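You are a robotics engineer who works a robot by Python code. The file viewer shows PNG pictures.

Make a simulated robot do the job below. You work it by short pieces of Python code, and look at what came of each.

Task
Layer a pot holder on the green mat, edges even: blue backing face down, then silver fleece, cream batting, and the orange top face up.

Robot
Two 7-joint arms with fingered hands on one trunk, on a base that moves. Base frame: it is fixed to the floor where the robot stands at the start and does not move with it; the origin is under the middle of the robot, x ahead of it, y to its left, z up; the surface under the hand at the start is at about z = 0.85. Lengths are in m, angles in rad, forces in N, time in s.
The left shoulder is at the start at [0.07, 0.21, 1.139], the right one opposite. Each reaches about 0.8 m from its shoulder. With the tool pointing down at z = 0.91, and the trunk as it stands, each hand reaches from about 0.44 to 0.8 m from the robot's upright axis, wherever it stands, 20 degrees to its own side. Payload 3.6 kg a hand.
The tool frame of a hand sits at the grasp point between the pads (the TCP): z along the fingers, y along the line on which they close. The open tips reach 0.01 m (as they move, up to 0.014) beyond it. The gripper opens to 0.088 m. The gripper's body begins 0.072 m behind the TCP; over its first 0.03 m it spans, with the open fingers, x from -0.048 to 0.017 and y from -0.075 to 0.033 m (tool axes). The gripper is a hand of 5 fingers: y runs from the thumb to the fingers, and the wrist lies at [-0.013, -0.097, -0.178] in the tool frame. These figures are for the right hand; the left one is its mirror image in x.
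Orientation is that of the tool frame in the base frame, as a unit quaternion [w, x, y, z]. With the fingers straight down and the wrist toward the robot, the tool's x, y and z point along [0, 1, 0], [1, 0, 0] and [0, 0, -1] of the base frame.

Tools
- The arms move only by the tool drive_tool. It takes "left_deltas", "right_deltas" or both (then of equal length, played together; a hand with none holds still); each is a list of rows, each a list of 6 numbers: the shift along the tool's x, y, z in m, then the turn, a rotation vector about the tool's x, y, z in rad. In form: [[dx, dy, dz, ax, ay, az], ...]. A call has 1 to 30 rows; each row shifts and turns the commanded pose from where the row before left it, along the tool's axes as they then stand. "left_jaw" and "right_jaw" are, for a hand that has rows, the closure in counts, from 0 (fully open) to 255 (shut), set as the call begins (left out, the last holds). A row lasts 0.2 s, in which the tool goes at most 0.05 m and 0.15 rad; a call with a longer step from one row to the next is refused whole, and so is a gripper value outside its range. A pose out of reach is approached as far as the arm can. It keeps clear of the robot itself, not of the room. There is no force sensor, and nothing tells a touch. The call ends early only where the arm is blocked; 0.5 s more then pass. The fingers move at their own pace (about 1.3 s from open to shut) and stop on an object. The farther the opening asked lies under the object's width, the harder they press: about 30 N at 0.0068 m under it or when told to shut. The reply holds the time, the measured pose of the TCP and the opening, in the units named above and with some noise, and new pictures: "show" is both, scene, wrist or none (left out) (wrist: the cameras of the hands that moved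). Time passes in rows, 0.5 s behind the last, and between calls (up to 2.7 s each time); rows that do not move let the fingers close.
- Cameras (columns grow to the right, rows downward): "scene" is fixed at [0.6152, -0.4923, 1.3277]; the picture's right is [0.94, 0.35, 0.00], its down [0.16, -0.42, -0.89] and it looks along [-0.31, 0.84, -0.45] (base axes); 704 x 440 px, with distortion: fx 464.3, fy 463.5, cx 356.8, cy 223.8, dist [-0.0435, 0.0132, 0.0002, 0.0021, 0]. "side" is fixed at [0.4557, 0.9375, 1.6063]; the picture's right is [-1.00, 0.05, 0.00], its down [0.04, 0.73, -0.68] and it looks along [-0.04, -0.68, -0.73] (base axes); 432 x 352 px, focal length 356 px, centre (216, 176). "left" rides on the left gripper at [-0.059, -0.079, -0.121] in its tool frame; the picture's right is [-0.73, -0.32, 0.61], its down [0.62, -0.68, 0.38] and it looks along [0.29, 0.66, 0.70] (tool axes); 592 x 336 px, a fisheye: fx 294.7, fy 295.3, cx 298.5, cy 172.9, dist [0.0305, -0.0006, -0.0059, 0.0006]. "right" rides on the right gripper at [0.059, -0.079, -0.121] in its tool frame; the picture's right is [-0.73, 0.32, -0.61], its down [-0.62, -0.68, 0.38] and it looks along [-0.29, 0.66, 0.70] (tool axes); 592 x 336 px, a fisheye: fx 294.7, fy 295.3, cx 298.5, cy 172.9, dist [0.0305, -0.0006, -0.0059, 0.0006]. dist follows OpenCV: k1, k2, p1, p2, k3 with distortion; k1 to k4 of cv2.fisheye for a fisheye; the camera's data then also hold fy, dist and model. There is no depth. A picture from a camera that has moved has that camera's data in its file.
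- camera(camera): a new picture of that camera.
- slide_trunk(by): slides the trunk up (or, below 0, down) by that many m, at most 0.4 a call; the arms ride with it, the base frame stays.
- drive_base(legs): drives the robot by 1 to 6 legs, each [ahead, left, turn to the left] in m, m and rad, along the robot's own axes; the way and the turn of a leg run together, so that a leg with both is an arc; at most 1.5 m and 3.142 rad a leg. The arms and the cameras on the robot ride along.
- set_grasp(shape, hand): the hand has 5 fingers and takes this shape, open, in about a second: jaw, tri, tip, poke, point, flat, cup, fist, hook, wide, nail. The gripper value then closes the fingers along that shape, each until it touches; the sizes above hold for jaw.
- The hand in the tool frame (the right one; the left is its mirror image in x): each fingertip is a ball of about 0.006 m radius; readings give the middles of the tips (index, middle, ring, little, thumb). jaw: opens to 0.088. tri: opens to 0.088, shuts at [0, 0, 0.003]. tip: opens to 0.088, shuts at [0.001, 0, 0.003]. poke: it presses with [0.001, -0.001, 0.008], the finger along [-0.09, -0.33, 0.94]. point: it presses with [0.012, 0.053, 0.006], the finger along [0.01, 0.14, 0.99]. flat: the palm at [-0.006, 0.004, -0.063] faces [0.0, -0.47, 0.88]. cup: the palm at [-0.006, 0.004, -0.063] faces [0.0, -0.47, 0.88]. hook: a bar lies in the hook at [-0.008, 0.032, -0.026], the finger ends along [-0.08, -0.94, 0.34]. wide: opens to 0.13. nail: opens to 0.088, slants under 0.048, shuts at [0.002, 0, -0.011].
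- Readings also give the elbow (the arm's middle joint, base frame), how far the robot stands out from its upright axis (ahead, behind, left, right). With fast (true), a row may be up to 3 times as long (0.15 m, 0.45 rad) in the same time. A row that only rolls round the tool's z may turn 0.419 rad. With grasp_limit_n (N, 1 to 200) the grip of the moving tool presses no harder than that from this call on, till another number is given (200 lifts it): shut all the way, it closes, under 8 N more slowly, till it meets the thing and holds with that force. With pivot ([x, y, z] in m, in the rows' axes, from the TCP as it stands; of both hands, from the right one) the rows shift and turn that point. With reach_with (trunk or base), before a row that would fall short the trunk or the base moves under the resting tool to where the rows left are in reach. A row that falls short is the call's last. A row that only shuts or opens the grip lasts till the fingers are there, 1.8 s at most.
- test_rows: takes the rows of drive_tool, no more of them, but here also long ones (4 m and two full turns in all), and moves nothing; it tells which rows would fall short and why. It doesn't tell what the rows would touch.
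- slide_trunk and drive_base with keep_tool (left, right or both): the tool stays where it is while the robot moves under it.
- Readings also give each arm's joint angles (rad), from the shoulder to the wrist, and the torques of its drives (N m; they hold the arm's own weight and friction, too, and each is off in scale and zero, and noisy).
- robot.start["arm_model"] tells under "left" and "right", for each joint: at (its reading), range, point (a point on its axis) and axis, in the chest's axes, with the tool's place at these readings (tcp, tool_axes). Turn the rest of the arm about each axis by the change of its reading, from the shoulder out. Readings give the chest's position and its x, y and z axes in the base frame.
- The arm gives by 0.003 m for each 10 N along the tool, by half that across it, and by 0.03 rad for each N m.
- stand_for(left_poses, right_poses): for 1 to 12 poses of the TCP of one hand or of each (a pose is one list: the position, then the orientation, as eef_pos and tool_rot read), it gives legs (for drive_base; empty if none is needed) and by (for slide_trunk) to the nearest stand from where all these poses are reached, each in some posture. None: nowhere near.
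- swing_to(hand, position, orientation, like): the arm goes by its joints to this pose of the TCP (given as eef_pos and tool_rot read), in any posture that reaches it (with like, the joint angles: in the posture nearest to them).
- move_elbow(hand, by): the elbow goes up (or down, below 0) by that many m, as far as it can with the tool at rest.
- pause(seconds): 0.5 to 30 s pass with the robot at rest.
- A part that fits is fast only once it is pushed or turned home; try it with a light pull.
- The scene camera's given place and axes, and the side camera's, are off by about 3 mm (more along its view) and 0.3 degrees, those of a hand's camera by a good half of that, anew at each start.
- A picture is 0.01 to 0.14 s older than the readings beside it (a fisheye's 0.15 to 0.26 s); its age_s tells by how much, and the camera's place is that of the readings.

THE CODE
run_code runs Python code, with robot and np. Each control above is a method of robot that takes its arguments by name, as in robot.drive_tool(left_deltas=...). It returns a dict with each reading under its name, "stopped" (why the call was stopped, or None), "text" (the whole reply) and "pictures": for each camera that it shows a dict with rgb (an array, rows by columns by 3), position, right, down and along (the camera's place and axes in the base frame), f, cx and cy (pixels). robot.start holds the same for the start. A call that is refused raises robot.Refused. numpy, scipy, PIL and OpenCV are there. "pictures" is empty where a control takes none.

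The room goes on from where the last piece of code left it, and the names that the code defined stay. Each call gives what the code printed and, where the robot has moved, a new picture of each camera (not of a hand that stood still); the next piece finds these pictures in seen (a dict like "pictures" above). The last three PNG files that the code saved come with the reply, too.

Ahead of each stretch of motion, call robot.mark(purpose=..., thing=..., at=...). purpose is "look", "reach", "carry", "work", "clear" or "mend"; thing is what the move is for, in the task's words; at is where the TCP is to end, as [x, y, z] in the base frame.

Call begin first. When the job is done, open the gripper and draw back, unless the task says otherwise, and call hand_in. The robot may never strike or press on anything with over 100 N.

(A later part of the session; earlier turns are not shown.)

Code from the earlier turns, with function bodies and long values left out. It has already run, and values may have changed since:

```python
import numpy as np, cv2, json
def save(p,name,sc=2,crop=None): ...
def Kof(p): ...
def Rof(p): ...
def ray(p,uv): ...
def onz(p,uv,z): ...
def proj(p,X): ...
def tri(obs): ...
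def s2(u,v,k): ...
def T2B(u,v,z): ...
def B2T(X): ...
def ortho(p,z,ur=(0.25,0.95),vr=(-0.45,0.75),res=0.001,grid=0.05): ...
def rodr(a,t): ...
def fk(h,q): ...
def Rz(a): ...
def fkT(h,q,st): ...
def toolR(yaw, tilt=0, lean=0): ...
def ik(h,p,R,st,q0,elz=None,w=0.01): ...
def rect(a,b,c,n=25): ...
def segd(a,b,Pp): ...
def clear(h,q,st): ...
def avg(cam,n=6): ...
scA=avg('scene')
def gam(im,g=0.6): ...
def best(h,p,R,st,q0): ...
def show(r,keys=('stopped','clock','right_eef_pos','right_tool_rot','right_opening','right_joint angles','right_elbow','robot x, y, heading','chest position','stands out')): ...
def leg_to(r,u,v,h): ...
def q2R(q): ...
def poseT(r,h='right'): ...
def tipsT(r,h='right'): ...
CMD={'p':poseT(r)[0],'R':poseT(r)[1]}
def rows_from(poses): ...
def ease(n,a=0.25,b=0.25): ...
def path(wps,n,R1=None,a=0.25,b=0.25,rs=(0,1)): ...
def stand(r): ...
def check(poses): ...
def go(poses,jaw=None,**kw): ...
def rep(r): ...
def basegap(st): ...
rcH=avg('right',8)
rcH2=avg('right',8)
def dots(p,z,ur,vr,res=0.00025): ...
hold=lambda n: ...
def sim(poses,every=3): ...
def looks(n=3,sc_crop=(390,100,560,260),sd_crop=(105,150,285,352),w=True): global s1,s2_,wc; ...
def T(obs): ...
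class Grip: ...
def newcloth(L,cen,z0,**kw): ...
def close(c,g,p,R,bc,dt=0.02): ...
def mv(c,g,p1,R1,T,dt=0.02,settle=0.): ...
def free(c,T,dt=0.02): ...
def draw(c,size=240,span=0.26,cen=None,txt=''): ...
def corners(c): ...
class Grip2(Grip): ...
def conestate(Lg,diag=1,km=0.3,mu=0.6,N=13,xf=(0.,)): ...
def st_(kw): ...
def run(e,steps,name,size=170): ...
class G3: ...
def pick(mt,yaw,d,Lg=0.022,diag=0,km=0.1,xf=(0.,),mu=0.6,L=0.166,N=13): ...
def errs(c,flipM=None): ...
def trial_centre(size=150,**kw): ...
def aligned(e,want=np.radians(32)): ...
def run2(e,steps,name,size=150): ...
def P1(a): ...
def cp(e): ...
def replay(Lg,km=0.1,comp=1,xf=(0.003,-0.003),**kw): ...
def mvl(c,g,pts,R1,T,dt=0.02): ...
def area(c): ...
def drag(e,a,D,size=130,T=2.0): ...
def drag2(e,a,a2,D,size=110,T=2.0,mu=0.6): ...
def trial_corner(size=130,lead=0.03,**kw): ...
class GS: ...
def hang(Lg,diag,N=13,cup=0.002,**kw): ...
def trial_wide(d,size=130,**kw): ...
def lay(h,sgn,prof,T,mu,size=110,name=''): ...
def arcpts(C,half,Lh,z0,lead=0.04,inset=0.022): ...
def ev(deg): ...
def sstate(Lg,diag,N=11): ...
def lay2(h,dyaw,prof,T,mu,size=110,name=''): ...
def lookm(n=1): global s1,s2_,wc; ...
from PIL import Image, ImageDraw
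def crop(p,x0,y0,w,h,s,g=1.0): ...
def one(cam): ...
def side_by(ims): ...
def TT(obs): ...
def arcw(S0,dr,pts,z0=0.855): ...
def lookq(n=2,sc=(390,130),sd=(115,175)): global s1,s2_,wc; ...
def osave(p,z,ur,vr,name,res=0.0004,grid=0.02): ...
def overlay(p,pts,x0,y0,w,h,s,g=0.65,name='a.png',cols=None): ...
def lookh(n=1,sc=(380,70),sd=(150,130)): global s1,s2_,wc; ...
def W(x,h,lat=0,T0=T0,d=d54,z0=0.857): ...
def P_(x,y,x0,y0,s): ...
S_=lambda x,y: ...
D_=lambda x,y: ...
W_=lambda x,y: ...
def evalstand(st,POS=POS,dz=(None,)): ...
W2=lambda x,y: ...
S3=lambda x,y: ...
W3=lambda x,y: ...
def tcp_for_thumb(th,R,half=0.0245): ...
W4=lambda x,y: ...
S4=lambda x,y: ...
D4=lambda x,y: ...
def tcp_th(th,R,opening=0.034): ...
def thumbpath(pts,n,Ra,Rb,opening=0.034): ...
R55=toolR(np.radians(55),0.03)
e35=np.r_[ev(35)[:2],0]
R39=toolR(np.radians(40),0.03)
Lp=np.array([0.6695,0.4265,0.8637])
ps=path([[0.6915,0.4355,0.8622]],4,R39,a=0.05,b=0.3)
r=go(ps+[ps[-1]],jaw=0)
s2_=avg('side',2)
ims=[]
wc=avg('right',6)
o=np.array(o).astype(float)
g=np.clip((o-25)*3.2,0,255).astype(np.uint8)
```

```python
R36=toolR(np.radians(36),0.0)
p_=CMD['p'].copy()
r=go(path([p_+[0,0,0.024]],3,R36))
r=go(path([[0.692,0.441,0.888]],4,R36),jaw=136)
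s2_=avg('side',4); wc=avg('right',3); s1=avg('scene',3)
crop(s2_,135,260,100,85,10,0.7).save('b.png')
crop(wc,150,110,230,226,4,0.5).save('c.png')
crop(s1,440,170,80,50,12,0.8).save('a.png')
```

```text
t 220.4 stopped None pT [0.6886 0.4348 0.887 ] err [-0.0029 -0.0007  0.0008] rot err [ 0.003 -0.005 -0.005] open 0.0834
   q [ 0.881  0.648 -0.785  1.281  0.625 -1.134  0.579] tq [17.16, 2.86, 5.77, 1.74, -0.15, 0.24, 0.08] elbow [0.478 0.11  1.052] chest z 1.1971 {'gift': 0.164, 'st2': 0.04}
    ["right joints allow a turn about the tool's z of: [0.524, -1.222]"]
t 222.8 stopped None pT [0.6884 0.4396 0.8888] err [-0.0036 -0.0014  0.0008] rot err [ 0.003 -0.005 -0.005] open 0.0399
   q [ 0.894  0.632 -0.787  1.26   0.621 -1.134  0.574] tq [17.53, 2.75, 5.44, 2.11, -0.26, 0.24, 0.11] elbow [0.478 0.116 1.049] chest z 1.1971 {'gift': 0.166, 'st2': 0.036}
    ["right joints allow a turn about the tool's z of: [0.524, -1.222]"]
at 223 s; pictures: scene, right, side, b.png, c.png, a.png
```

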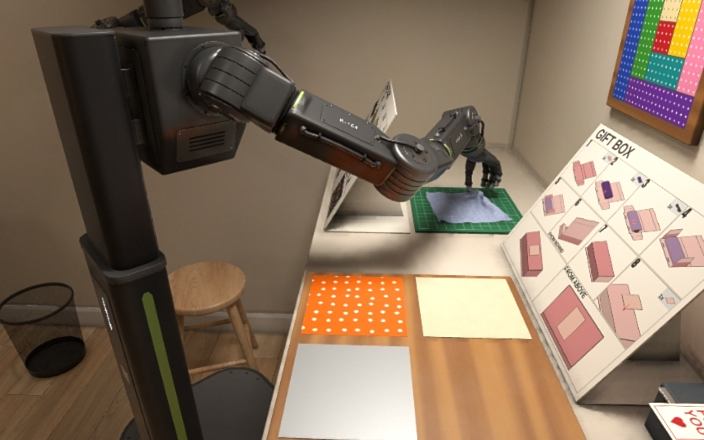

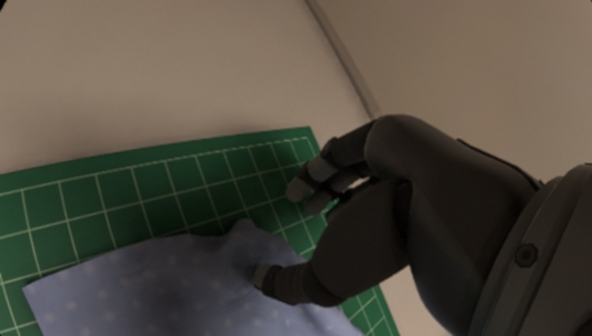

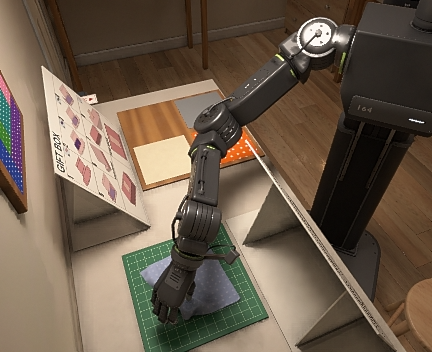

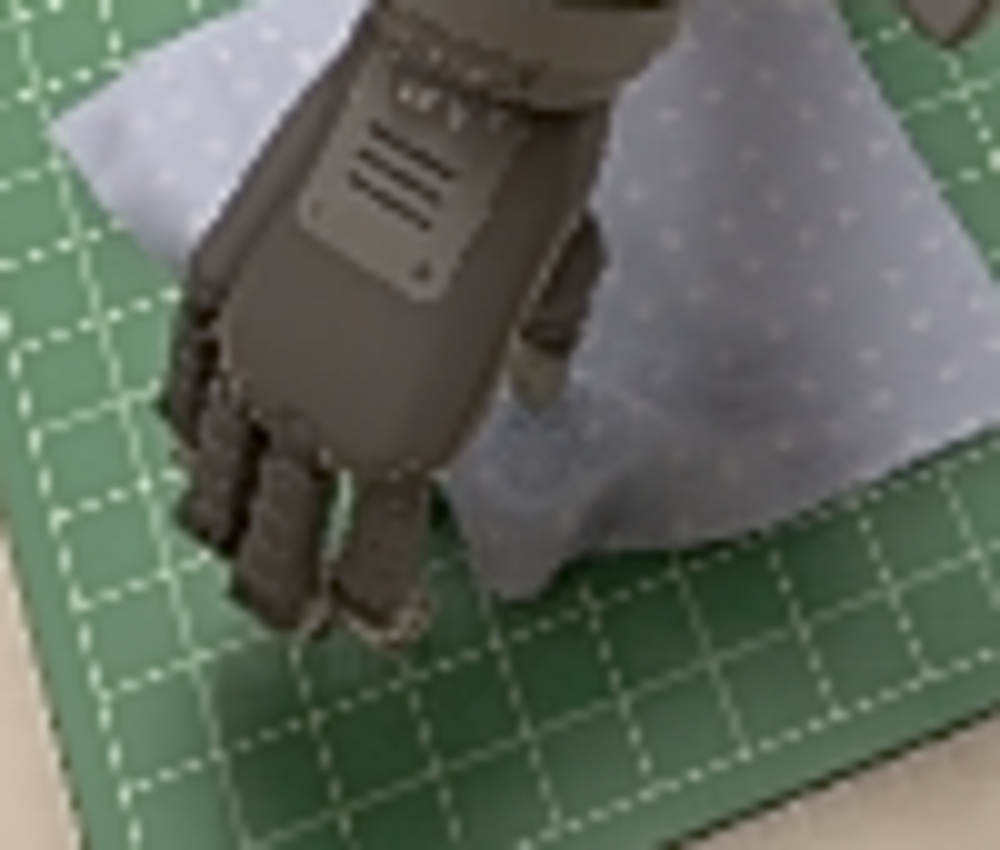

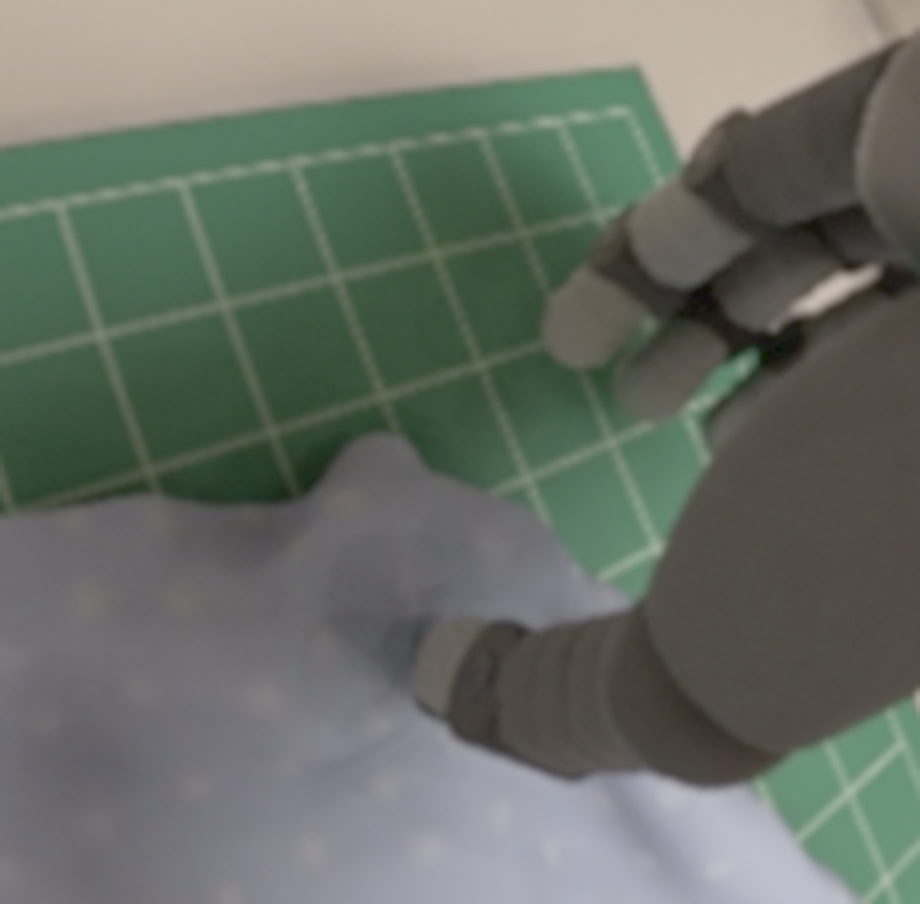

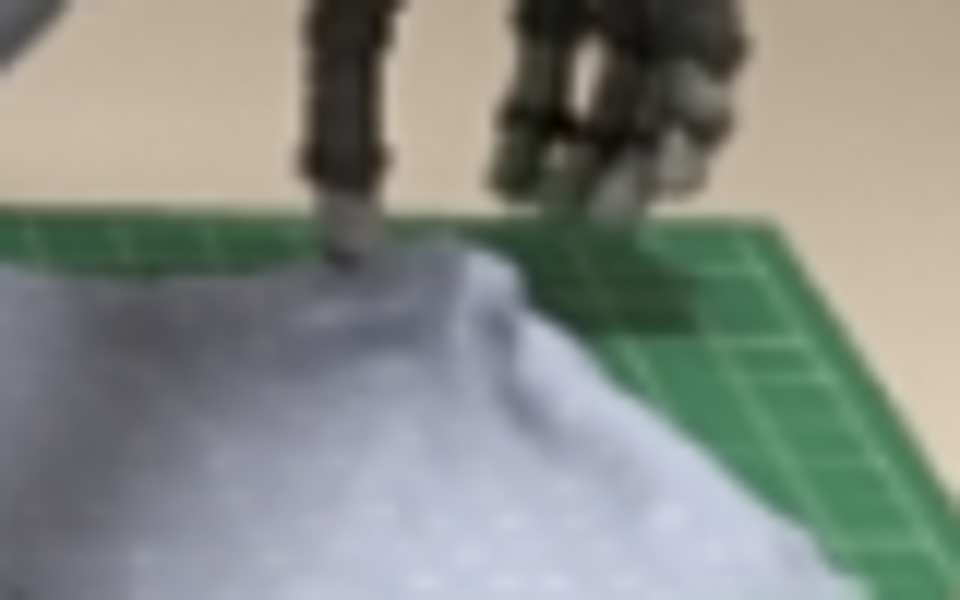

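```python
W5=lambda x,y:(wc,P_(x,y,150,110,4)); S5=lambda x,y:(s1,P_(x,y,440,170,12)); D5=lambda x,y:(s2_,P_(x,y,135,260,10))
print('nose',T([W5(378,435),D5(515,598)]),T([W5(378,435),S5(450,238)]),T([D5(515,598),S5(450,238)]))
print('crest',T([W5(525,508),D5(440,482)]),T([W5(525,508),S5(500,262)]),T([D5(440,482),S5(500,262)]))
print('dot',T([W5(352,502),D5(567,520)]),T([W5(262,697),D5(643,418)]))
print('dip',T([W5(290,502),D5(590,552)]))
o=ortho(wc,0.866,(0.62,0.76),(0.36,0.50),0.00016,0.01); o=np.array(o).astype(float)
Image.fromarray(np.clip((o-10)*2.2,0,255).astype(np.uint8)).save('b.png')
print(np.array(tipsT(r)))
```

```text
nose (array([0.685, 0.454, 0.859]), [0.001, 0.001]) (array([0.691, 0.453, 0.868]), [0.009, 0.009]) (array([0.692, 0.458, 0.871]), [0.0071, 0.0071])
crest (array([0.692, 0.434, 0.878]), [0.0008, 0.0008]) (array([0.702, 0.435, 0.872]), [0.0044, 0.0044]) (array([0.698, 0.432, 0.877]), [0.0059, 0.0059])
dot (array([0.671, 0.446, 0.869]), [0.0015, 0.0015]) (array([0.649, 0.428, 0.865]), [0.003, 0.003])
dip (array([0.668, 0.45 , 0.858]), [0.0017, 0.0017])
[[0.7074 0.4586 0.8845]
 [0.7142 0.4481 0.8851]
 [0.7237 0.4368 0.8893]
 [0.7313 0.4274 0.8989]
 [0.667  0.4234 0.8859]]
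at 223 s; pictures: b.png
```

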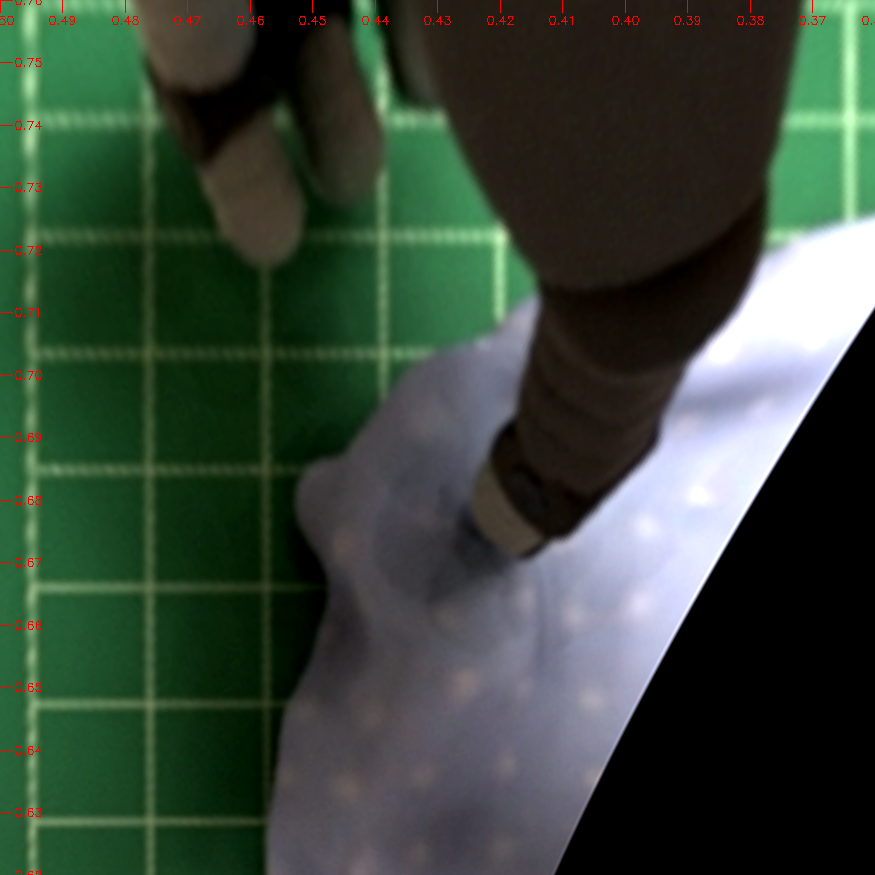

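```python
pg=np.array([0.6875,0.4395,0.8665])
r=go(path([pg+np.array([0.002,0.001,0.008]),pg],4,R36))
r=go(hold(7),jaw=255)
R50=toolR(np.radians(50),0.0)
r=go(path([pg+np.array([-0.004,-0.002,0.035])],4,R50))
s2_=avg('side',4); wc=avg('right',2); s1=avg('scene',3)
crop(s2_,135,260,100,85,10,0.6).save('b.png')
crop(wc,150,110,230,226,4,0.5).save('c.png')
crop(s1,440,165,80,55,12,0.8).save('a.png')
```

```text
t 223.9 stopped None pT [0.6864 0.4384 0.8676] err [-0.0011 -0.0011  0.0011] rot err [ 0.003 -0.005 -0.005] open 0.0399
   q [ 0.86   0.623 -0.792  1.246  0.6   -1.094  0.585] tq [16.22, 3.62, 5.53, 1.99, -0.23, 0.33, 0.11] elbow [0.47  0.115 1.041] chest z 1.1971 {'gift': 0.161, 'st2': 0.038}
    ["right joints allow a turn about the tool's z of: [0.698, -1.222]"]
t 226.3 stopped None pT [0.6862 0.4381 0.868 ] err [-0.0013 -0.0014  0.0015] rot err [ 0.003 -0.005 -0.005] open 0.0
   q [ 0.86   0.625 -0.792  1.246  0.6   -1.094  0.585] tq [16.16, 3.2, 5.06, 1.77, -0.17, 0.24, 0.08] elbow [0.47  0.115 1.041] chest z 1.1971 {'gift': 0.161, 'st2': 0.039}
    ["right joints allow a turn about the tool's z of: [0.698, -1.222]"]
t 228.0 stopped None pT [0.6822 0.4391 0.9016] err [-0.0013  0.0016  0.0001] rot err [ 0.002 -0.002 -0.002] open 0.0
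   q [ 0.916  0.696 -0.808  1.286  0.833 -1.073  0.3  ] tq [17.07, 3.92, 6.23, 2.0, -0.11, 0.27, 0.12] elbow [0.482 0.103 1.06 ] chest z 1.1971 {'gift': 0.158, 'st2': 0.047}
    ["right joints allow a turn about the tool's z of: [0.698, -1.047]"]
at 228 s; pictures: scene, right, side, b.png, c.png, a.png
```

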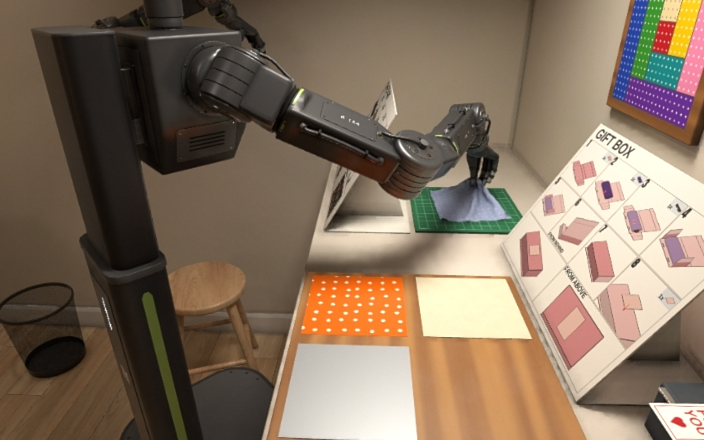

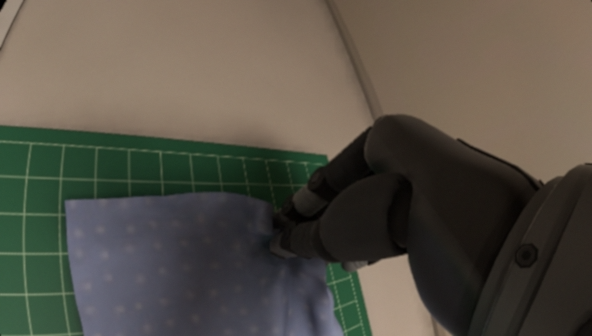

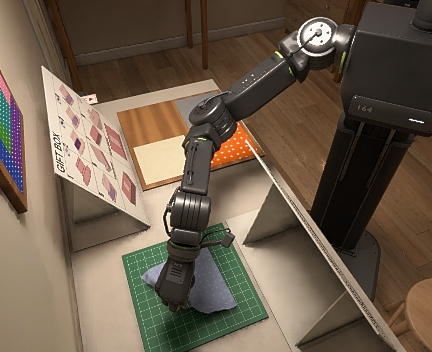

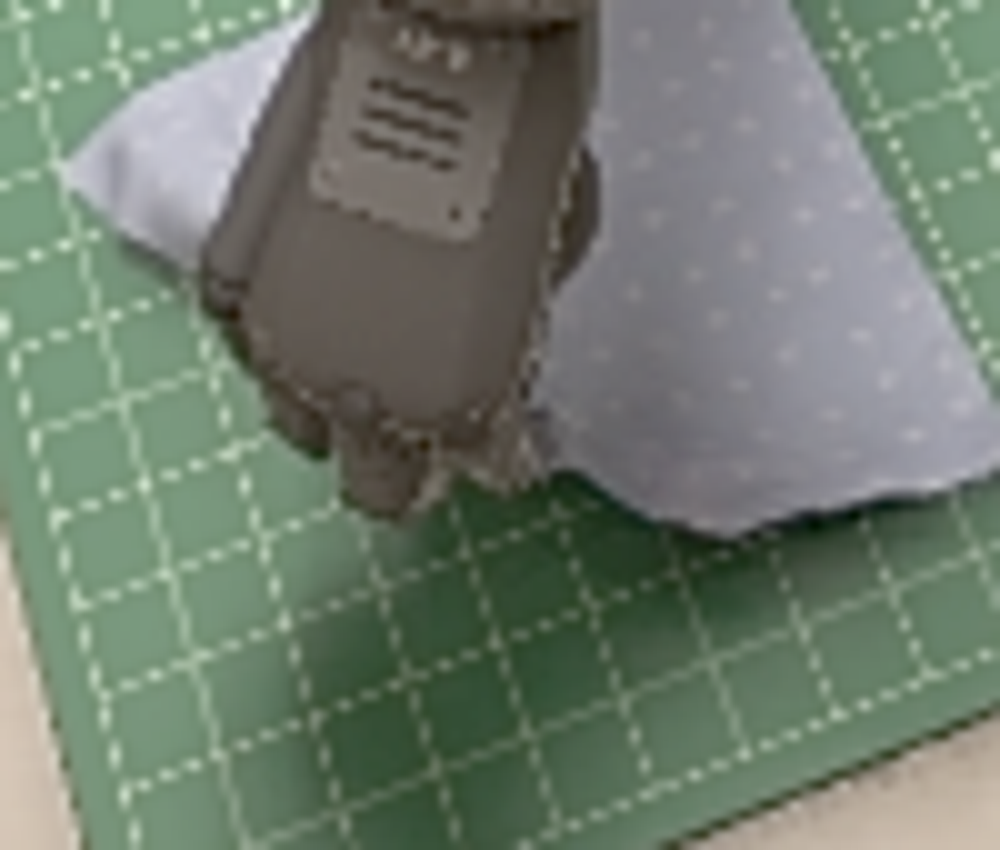

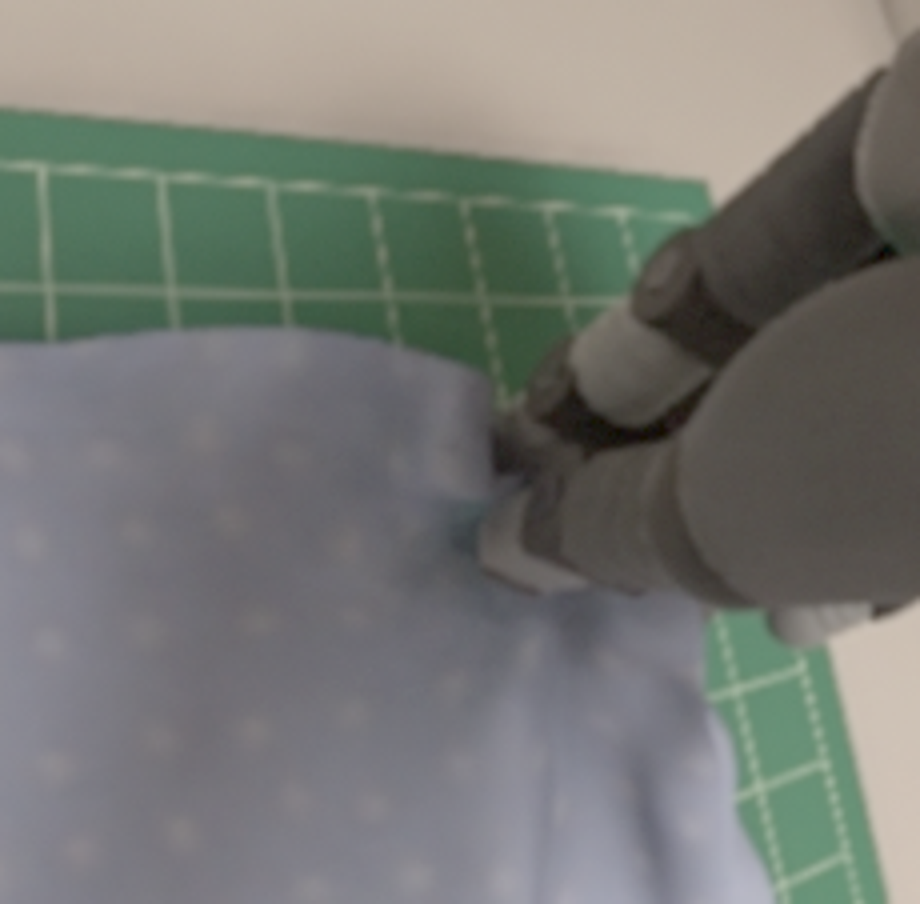

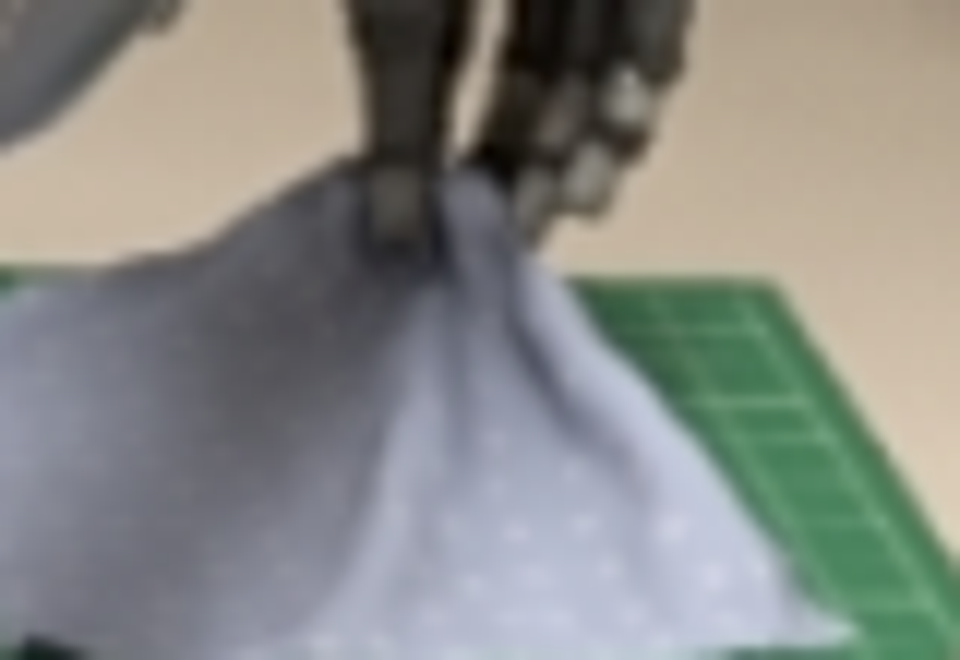

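```python
Rt=toolR(np.radians(52),0.55)
ps=path([[0.688,0.442,0.897]],6,Rt); sim(ps,2); check(ps)
r=go(ps)
s2_=avg('side',4); wc=avg('right',2); s1=avg('scene',3)
crop(s2_,135,260,100,85,10,0.6).save('b.png')
crop(wc,150,110,230,226,4,0.5).save('c.png')
crop(s1,440,165,80,55,12,0.8).save('a.png')
```

```text
[0.68 0.44 0.9 ] e0.000 m0.51 g0.15 s0.06
[0.69 0.44 0.9 ] e0.000 m0.78 g0.14 s0.07
[0.69 0.44 0.9 ] e0.000 m0.95 g0.13 s0.06
max step 0.0017 0.122
every row is in reach
right fingertips at the last pose, as now bent (base frame): [[0.505, 0.644, 0.896], [0.518, 0.639, 0.895], [0.531, 0.629, 0.896], [0.541, 0.621, 0.907], [0.509, 0.635, 0.892]]
t 229.8 stopped None pT [0.6857 0.4401 0.899 ] err [-0.0023 -0.0019  0.002 ] rot err [ 0.004  0.001 -0.003] open 0.0
   q [ 0.539  0.77  -0.614  1.504  0.398 -0.475  0.546] tq [13.01, 5.06, 6.53, 2.18, -0.18, 0.48, 0.12] elbow [0.449 0.035 1.011] chest z 1.1971 {'gift': 0.136, 'st2': 0.06}
    ["right joints allow a turn about the tool's z of: [2.094, -0.349]"]
at 230 s; pictures: scene, right, side, b.png, c.png, a.png
```

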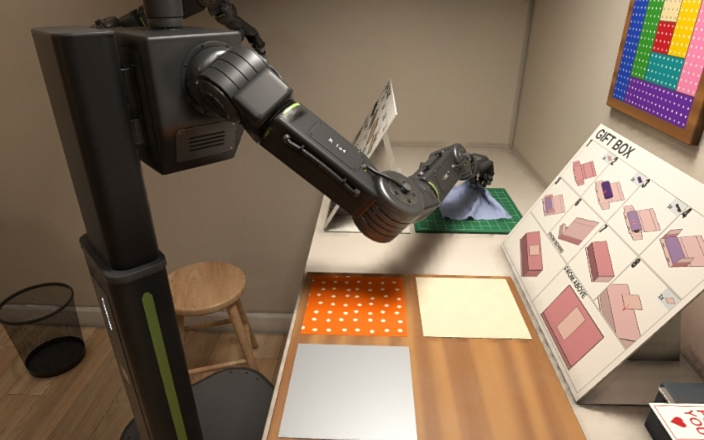

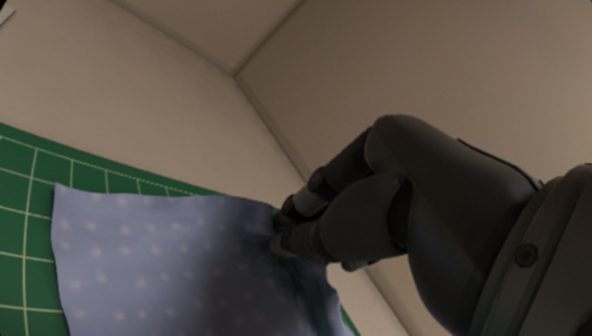

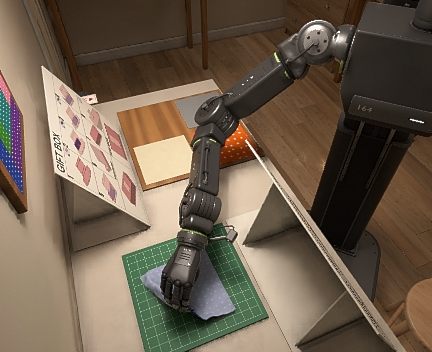

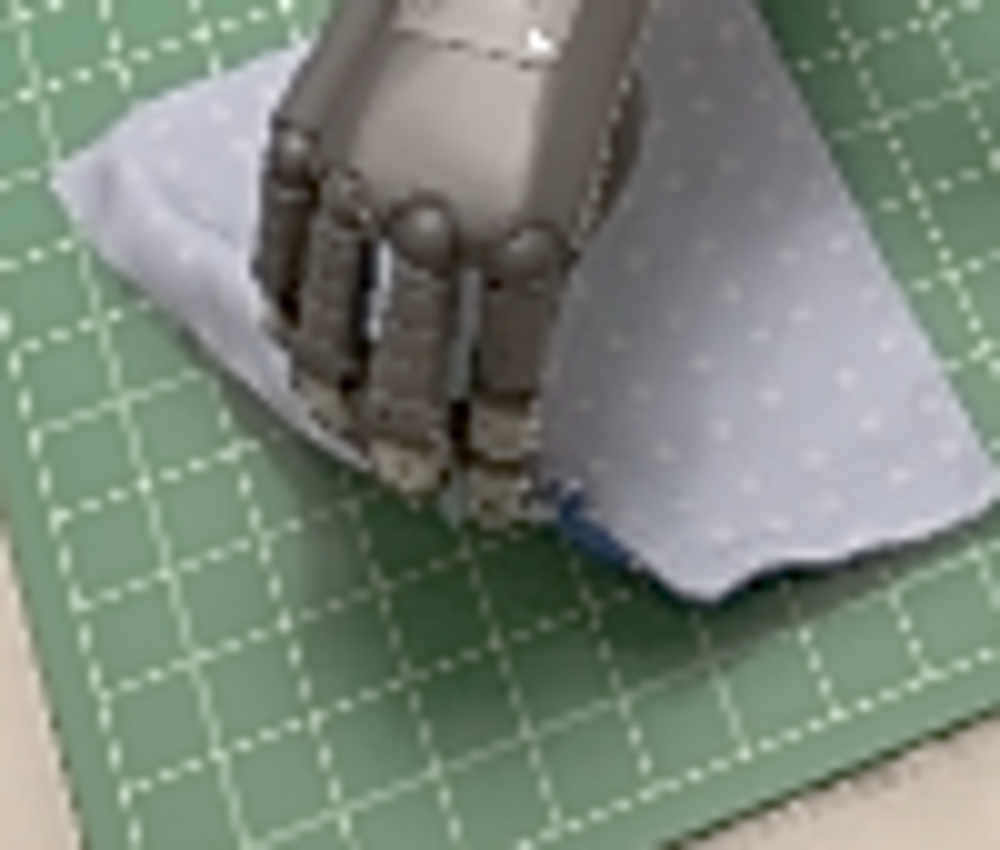

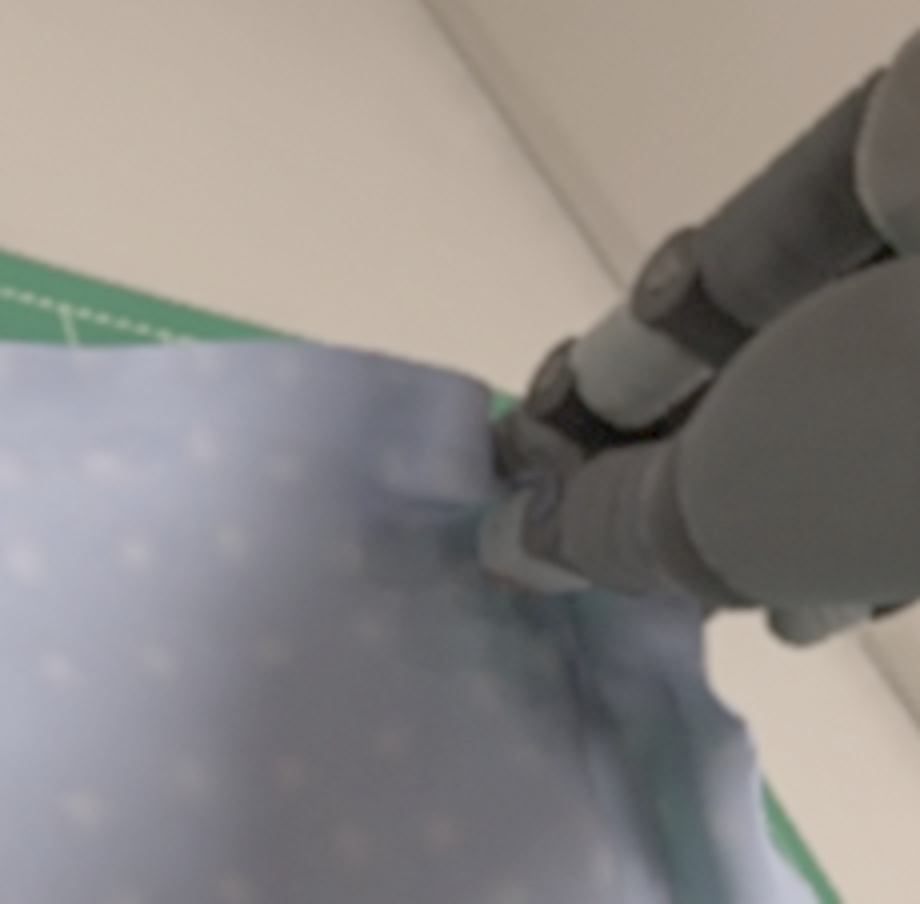

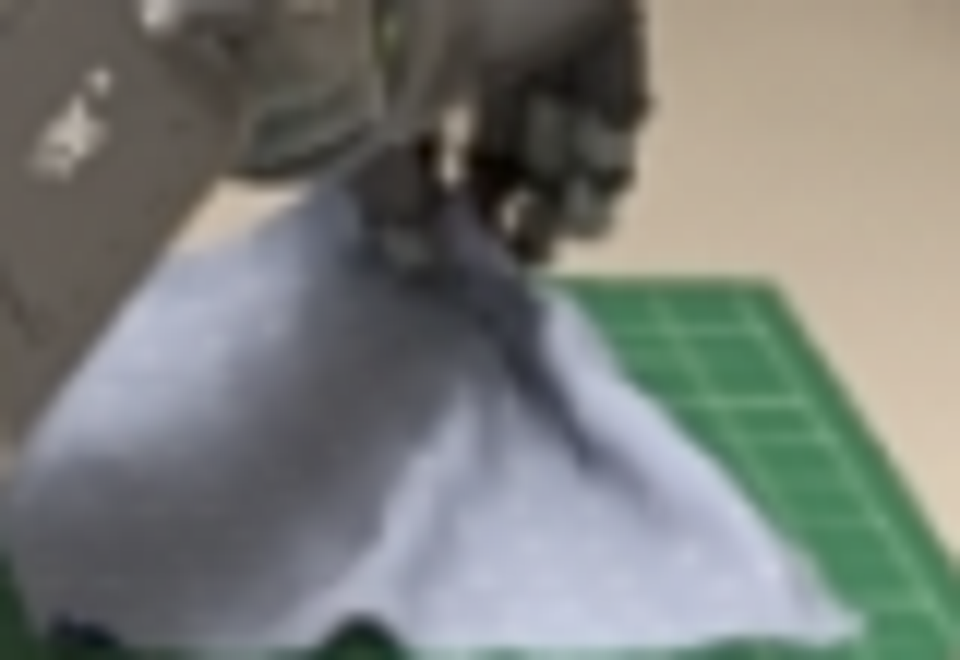

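```python
R45=toolR(np.radians(45),0.0)
ps=path([[0.665,0.422,0.905],[0.628,0.392,0.895]],8,R45); sim(ps,2); check(ps)
r=go(ps)
s2_=avg('side',3); wc=avg('right',1); s1=avg('scene',2)
crop(s2_,135,240,110,95,9,0.6).save('b.png')
crop(wc,110,90,270,246,4,0.5).save('c.png')
crop(s1,430,165,90,65,11,0.8).save('a.png')
```

```text
[0.68 0.43 0.9 ] e0.000 m0.82 g0.14 s0.06
[0.66 0.42 0.9 ] e0.000 m0.56 g0.16 s0.05
[0.64 0.4  0.9 ] e0.000 m0.39 g0.16 s0.04
[0.63 0.39 0.9 ] e0.000 m0.39 g0.17 s0.03
max step 0.0135 0.094
every row is in reach
right fingertips at the last pose, as now bent (base frame): [[0.465, 0.576, 0.892], [0.477, 0.569, 0.891], [0.488, 0.559, 0.896], [0.5, 0.555, 0.906], [0.466, 0.565, 0.892]]
t 231.9 stopped None pT [0.6267 0.392  0.8954] err [-0.0013 -0.      0.0004] rot err [ 0.002  0.001 -0.001] open 0.0
   q [ 0.682  0.833 -0.696  1.679  0.696 -1.189  0.569] tq [14.21, 4.41, 6.2, 1.64, -0.13, 0.24, 0.05] elbow [0.468 0.038 1.04 ] chest z 1.1971 {'gift': 0.168, 'st2': 0.029}
    ["right joints allow a turn about the tool's z of: [0.524, -1.571]"]
at 232 s; pictures: scene, right, side, b.png, c.png, a.png
```

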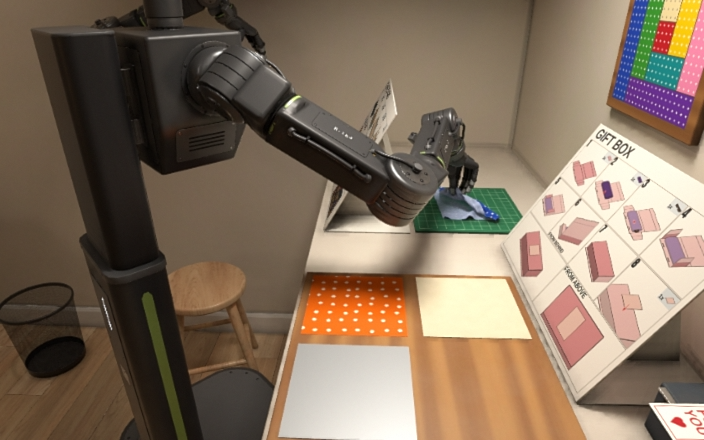

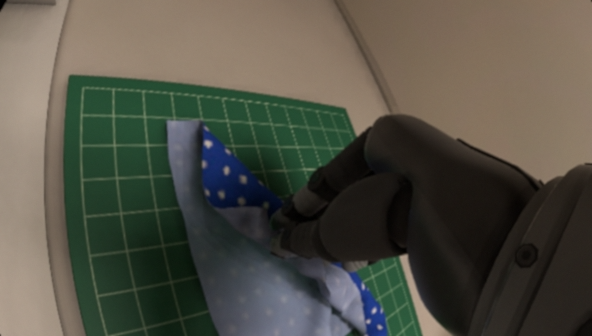

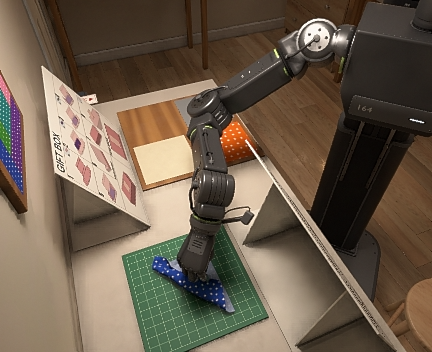

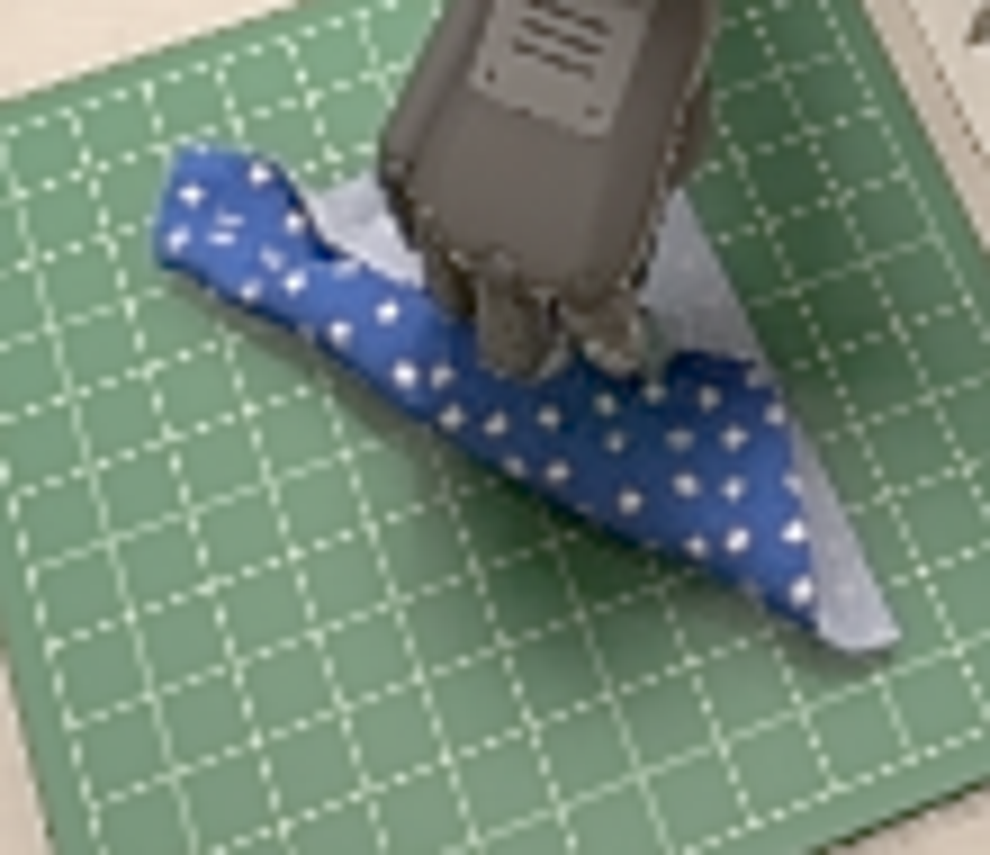

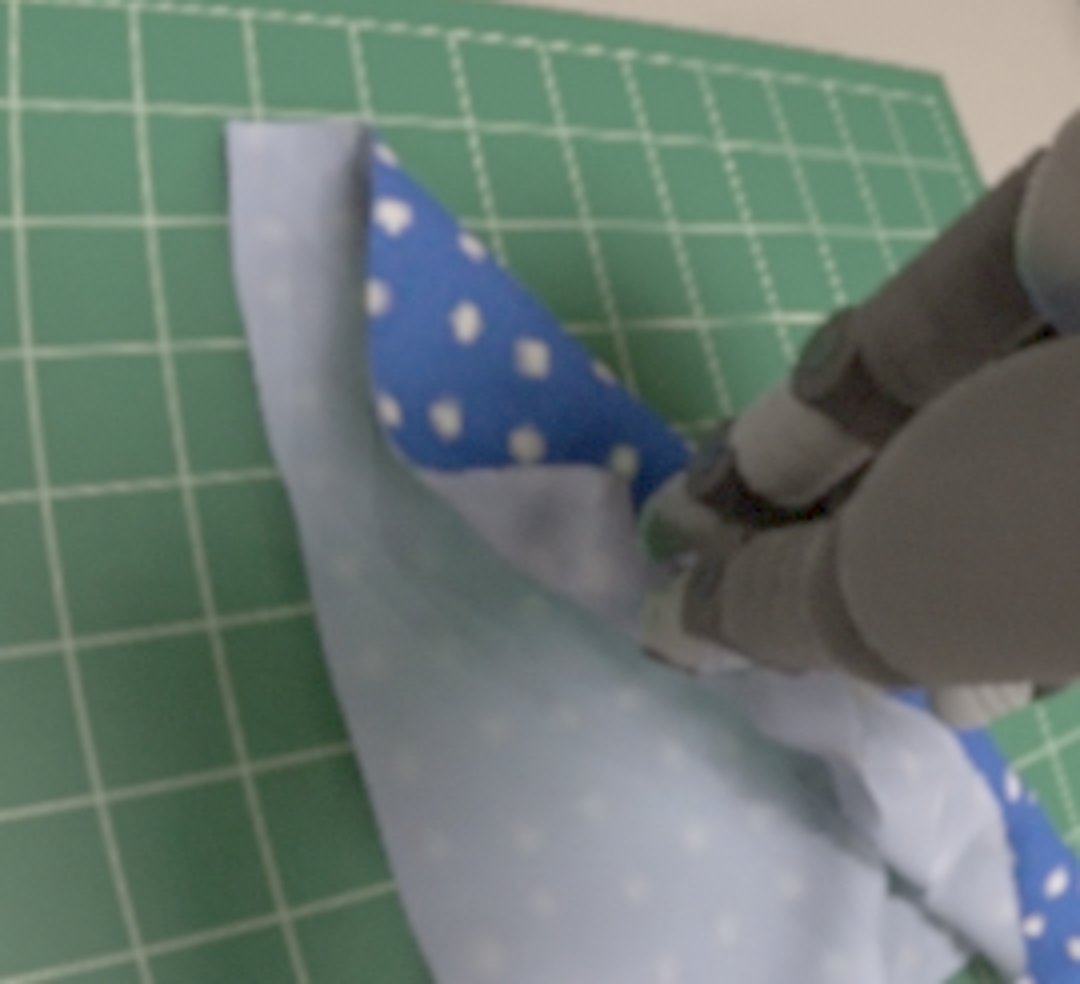

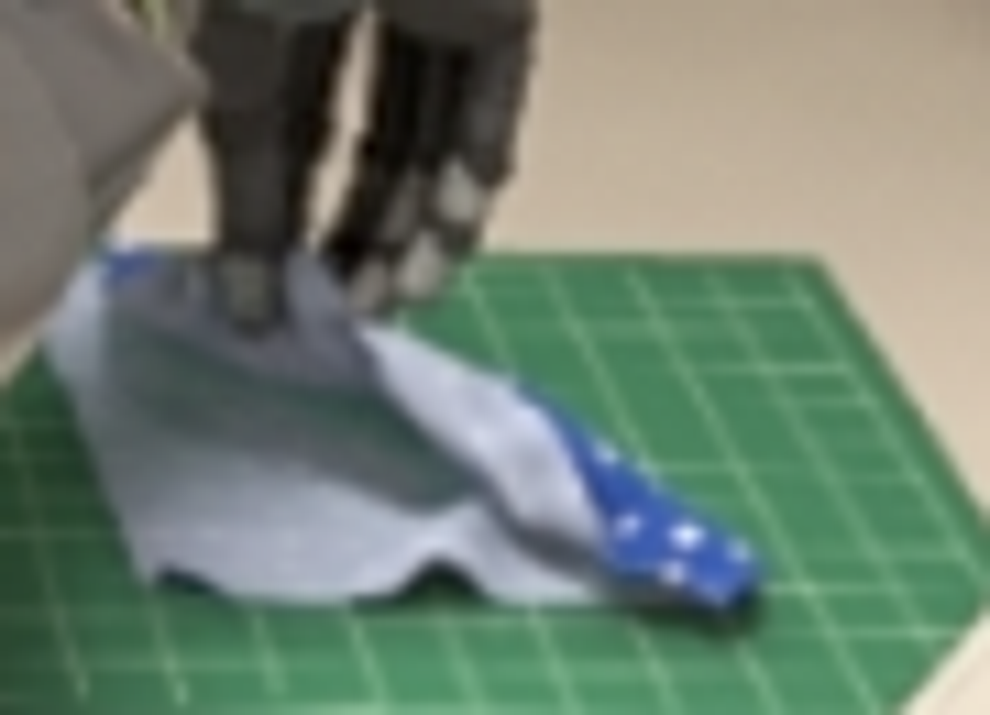

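```python
Rt=toolR(np.radians(48),0.25)
ps=path([[0.66,0.417,0.912],[0.692,0.441,0.903],[0.708,0.452,0.888]],10,Rt); sim(ps,3); check(ps)
r=go(ps)
s2_=avg('side',3); wc=avg('right',1); s1=avg('scene',2)
crop(s2_,125,235,130,110,8,0.6).save('b.png')
crop(wc,60,90,320,246,3,0.5).save('c.png')
crop(s1,420,165,105,65,10,0.8).save('a.png')
```

```text
[0.65 0.41 0.91] e0.000 m0.39 g0.17 s0.04
[0.68 0.43 0.91] e0.000 m0.53 g0.16 s0.05
[0.71 0.45 0.89] e0.000 m0.71 g0.14 s0.06
[0.71 0.45 0.89] e0.000 m0.72 g0.14 s0.06
max step 0.0148 0.034
every row is in reach
right fingertips at the last pose, as now bent (base frame): [[0.521, 0.66, 0.886], [0.534, 0.653, 0.885], [0.546, 0.643, 0.888], [0.556, 0.637, 0.899], [0.523, 0.649, 0.884]]
t 234.4 stopped None pT [0.7054 0.4512 0.889 ] err [-0.0026 -0.0008  0.001 ] rot err [ 0.005  0.004 -0.002] open 0.0
   q [ 0.77   0.674 -0.693  1.293  0.641 -0.798  0.354] tq [16.49, 3.61, 5.62, 2.11, -0.06, 0.44, 0.07] elbow [0.467 0.092 1.03 ] chest z 1.1971 {'gift': 0.142, 'st2': 0.059}
    ["right joints allow a turn about the tool's z of: [1.047, -1.047]"]
at 238 s; pictures: scene, right, side, b.png, c.png, a.png
```

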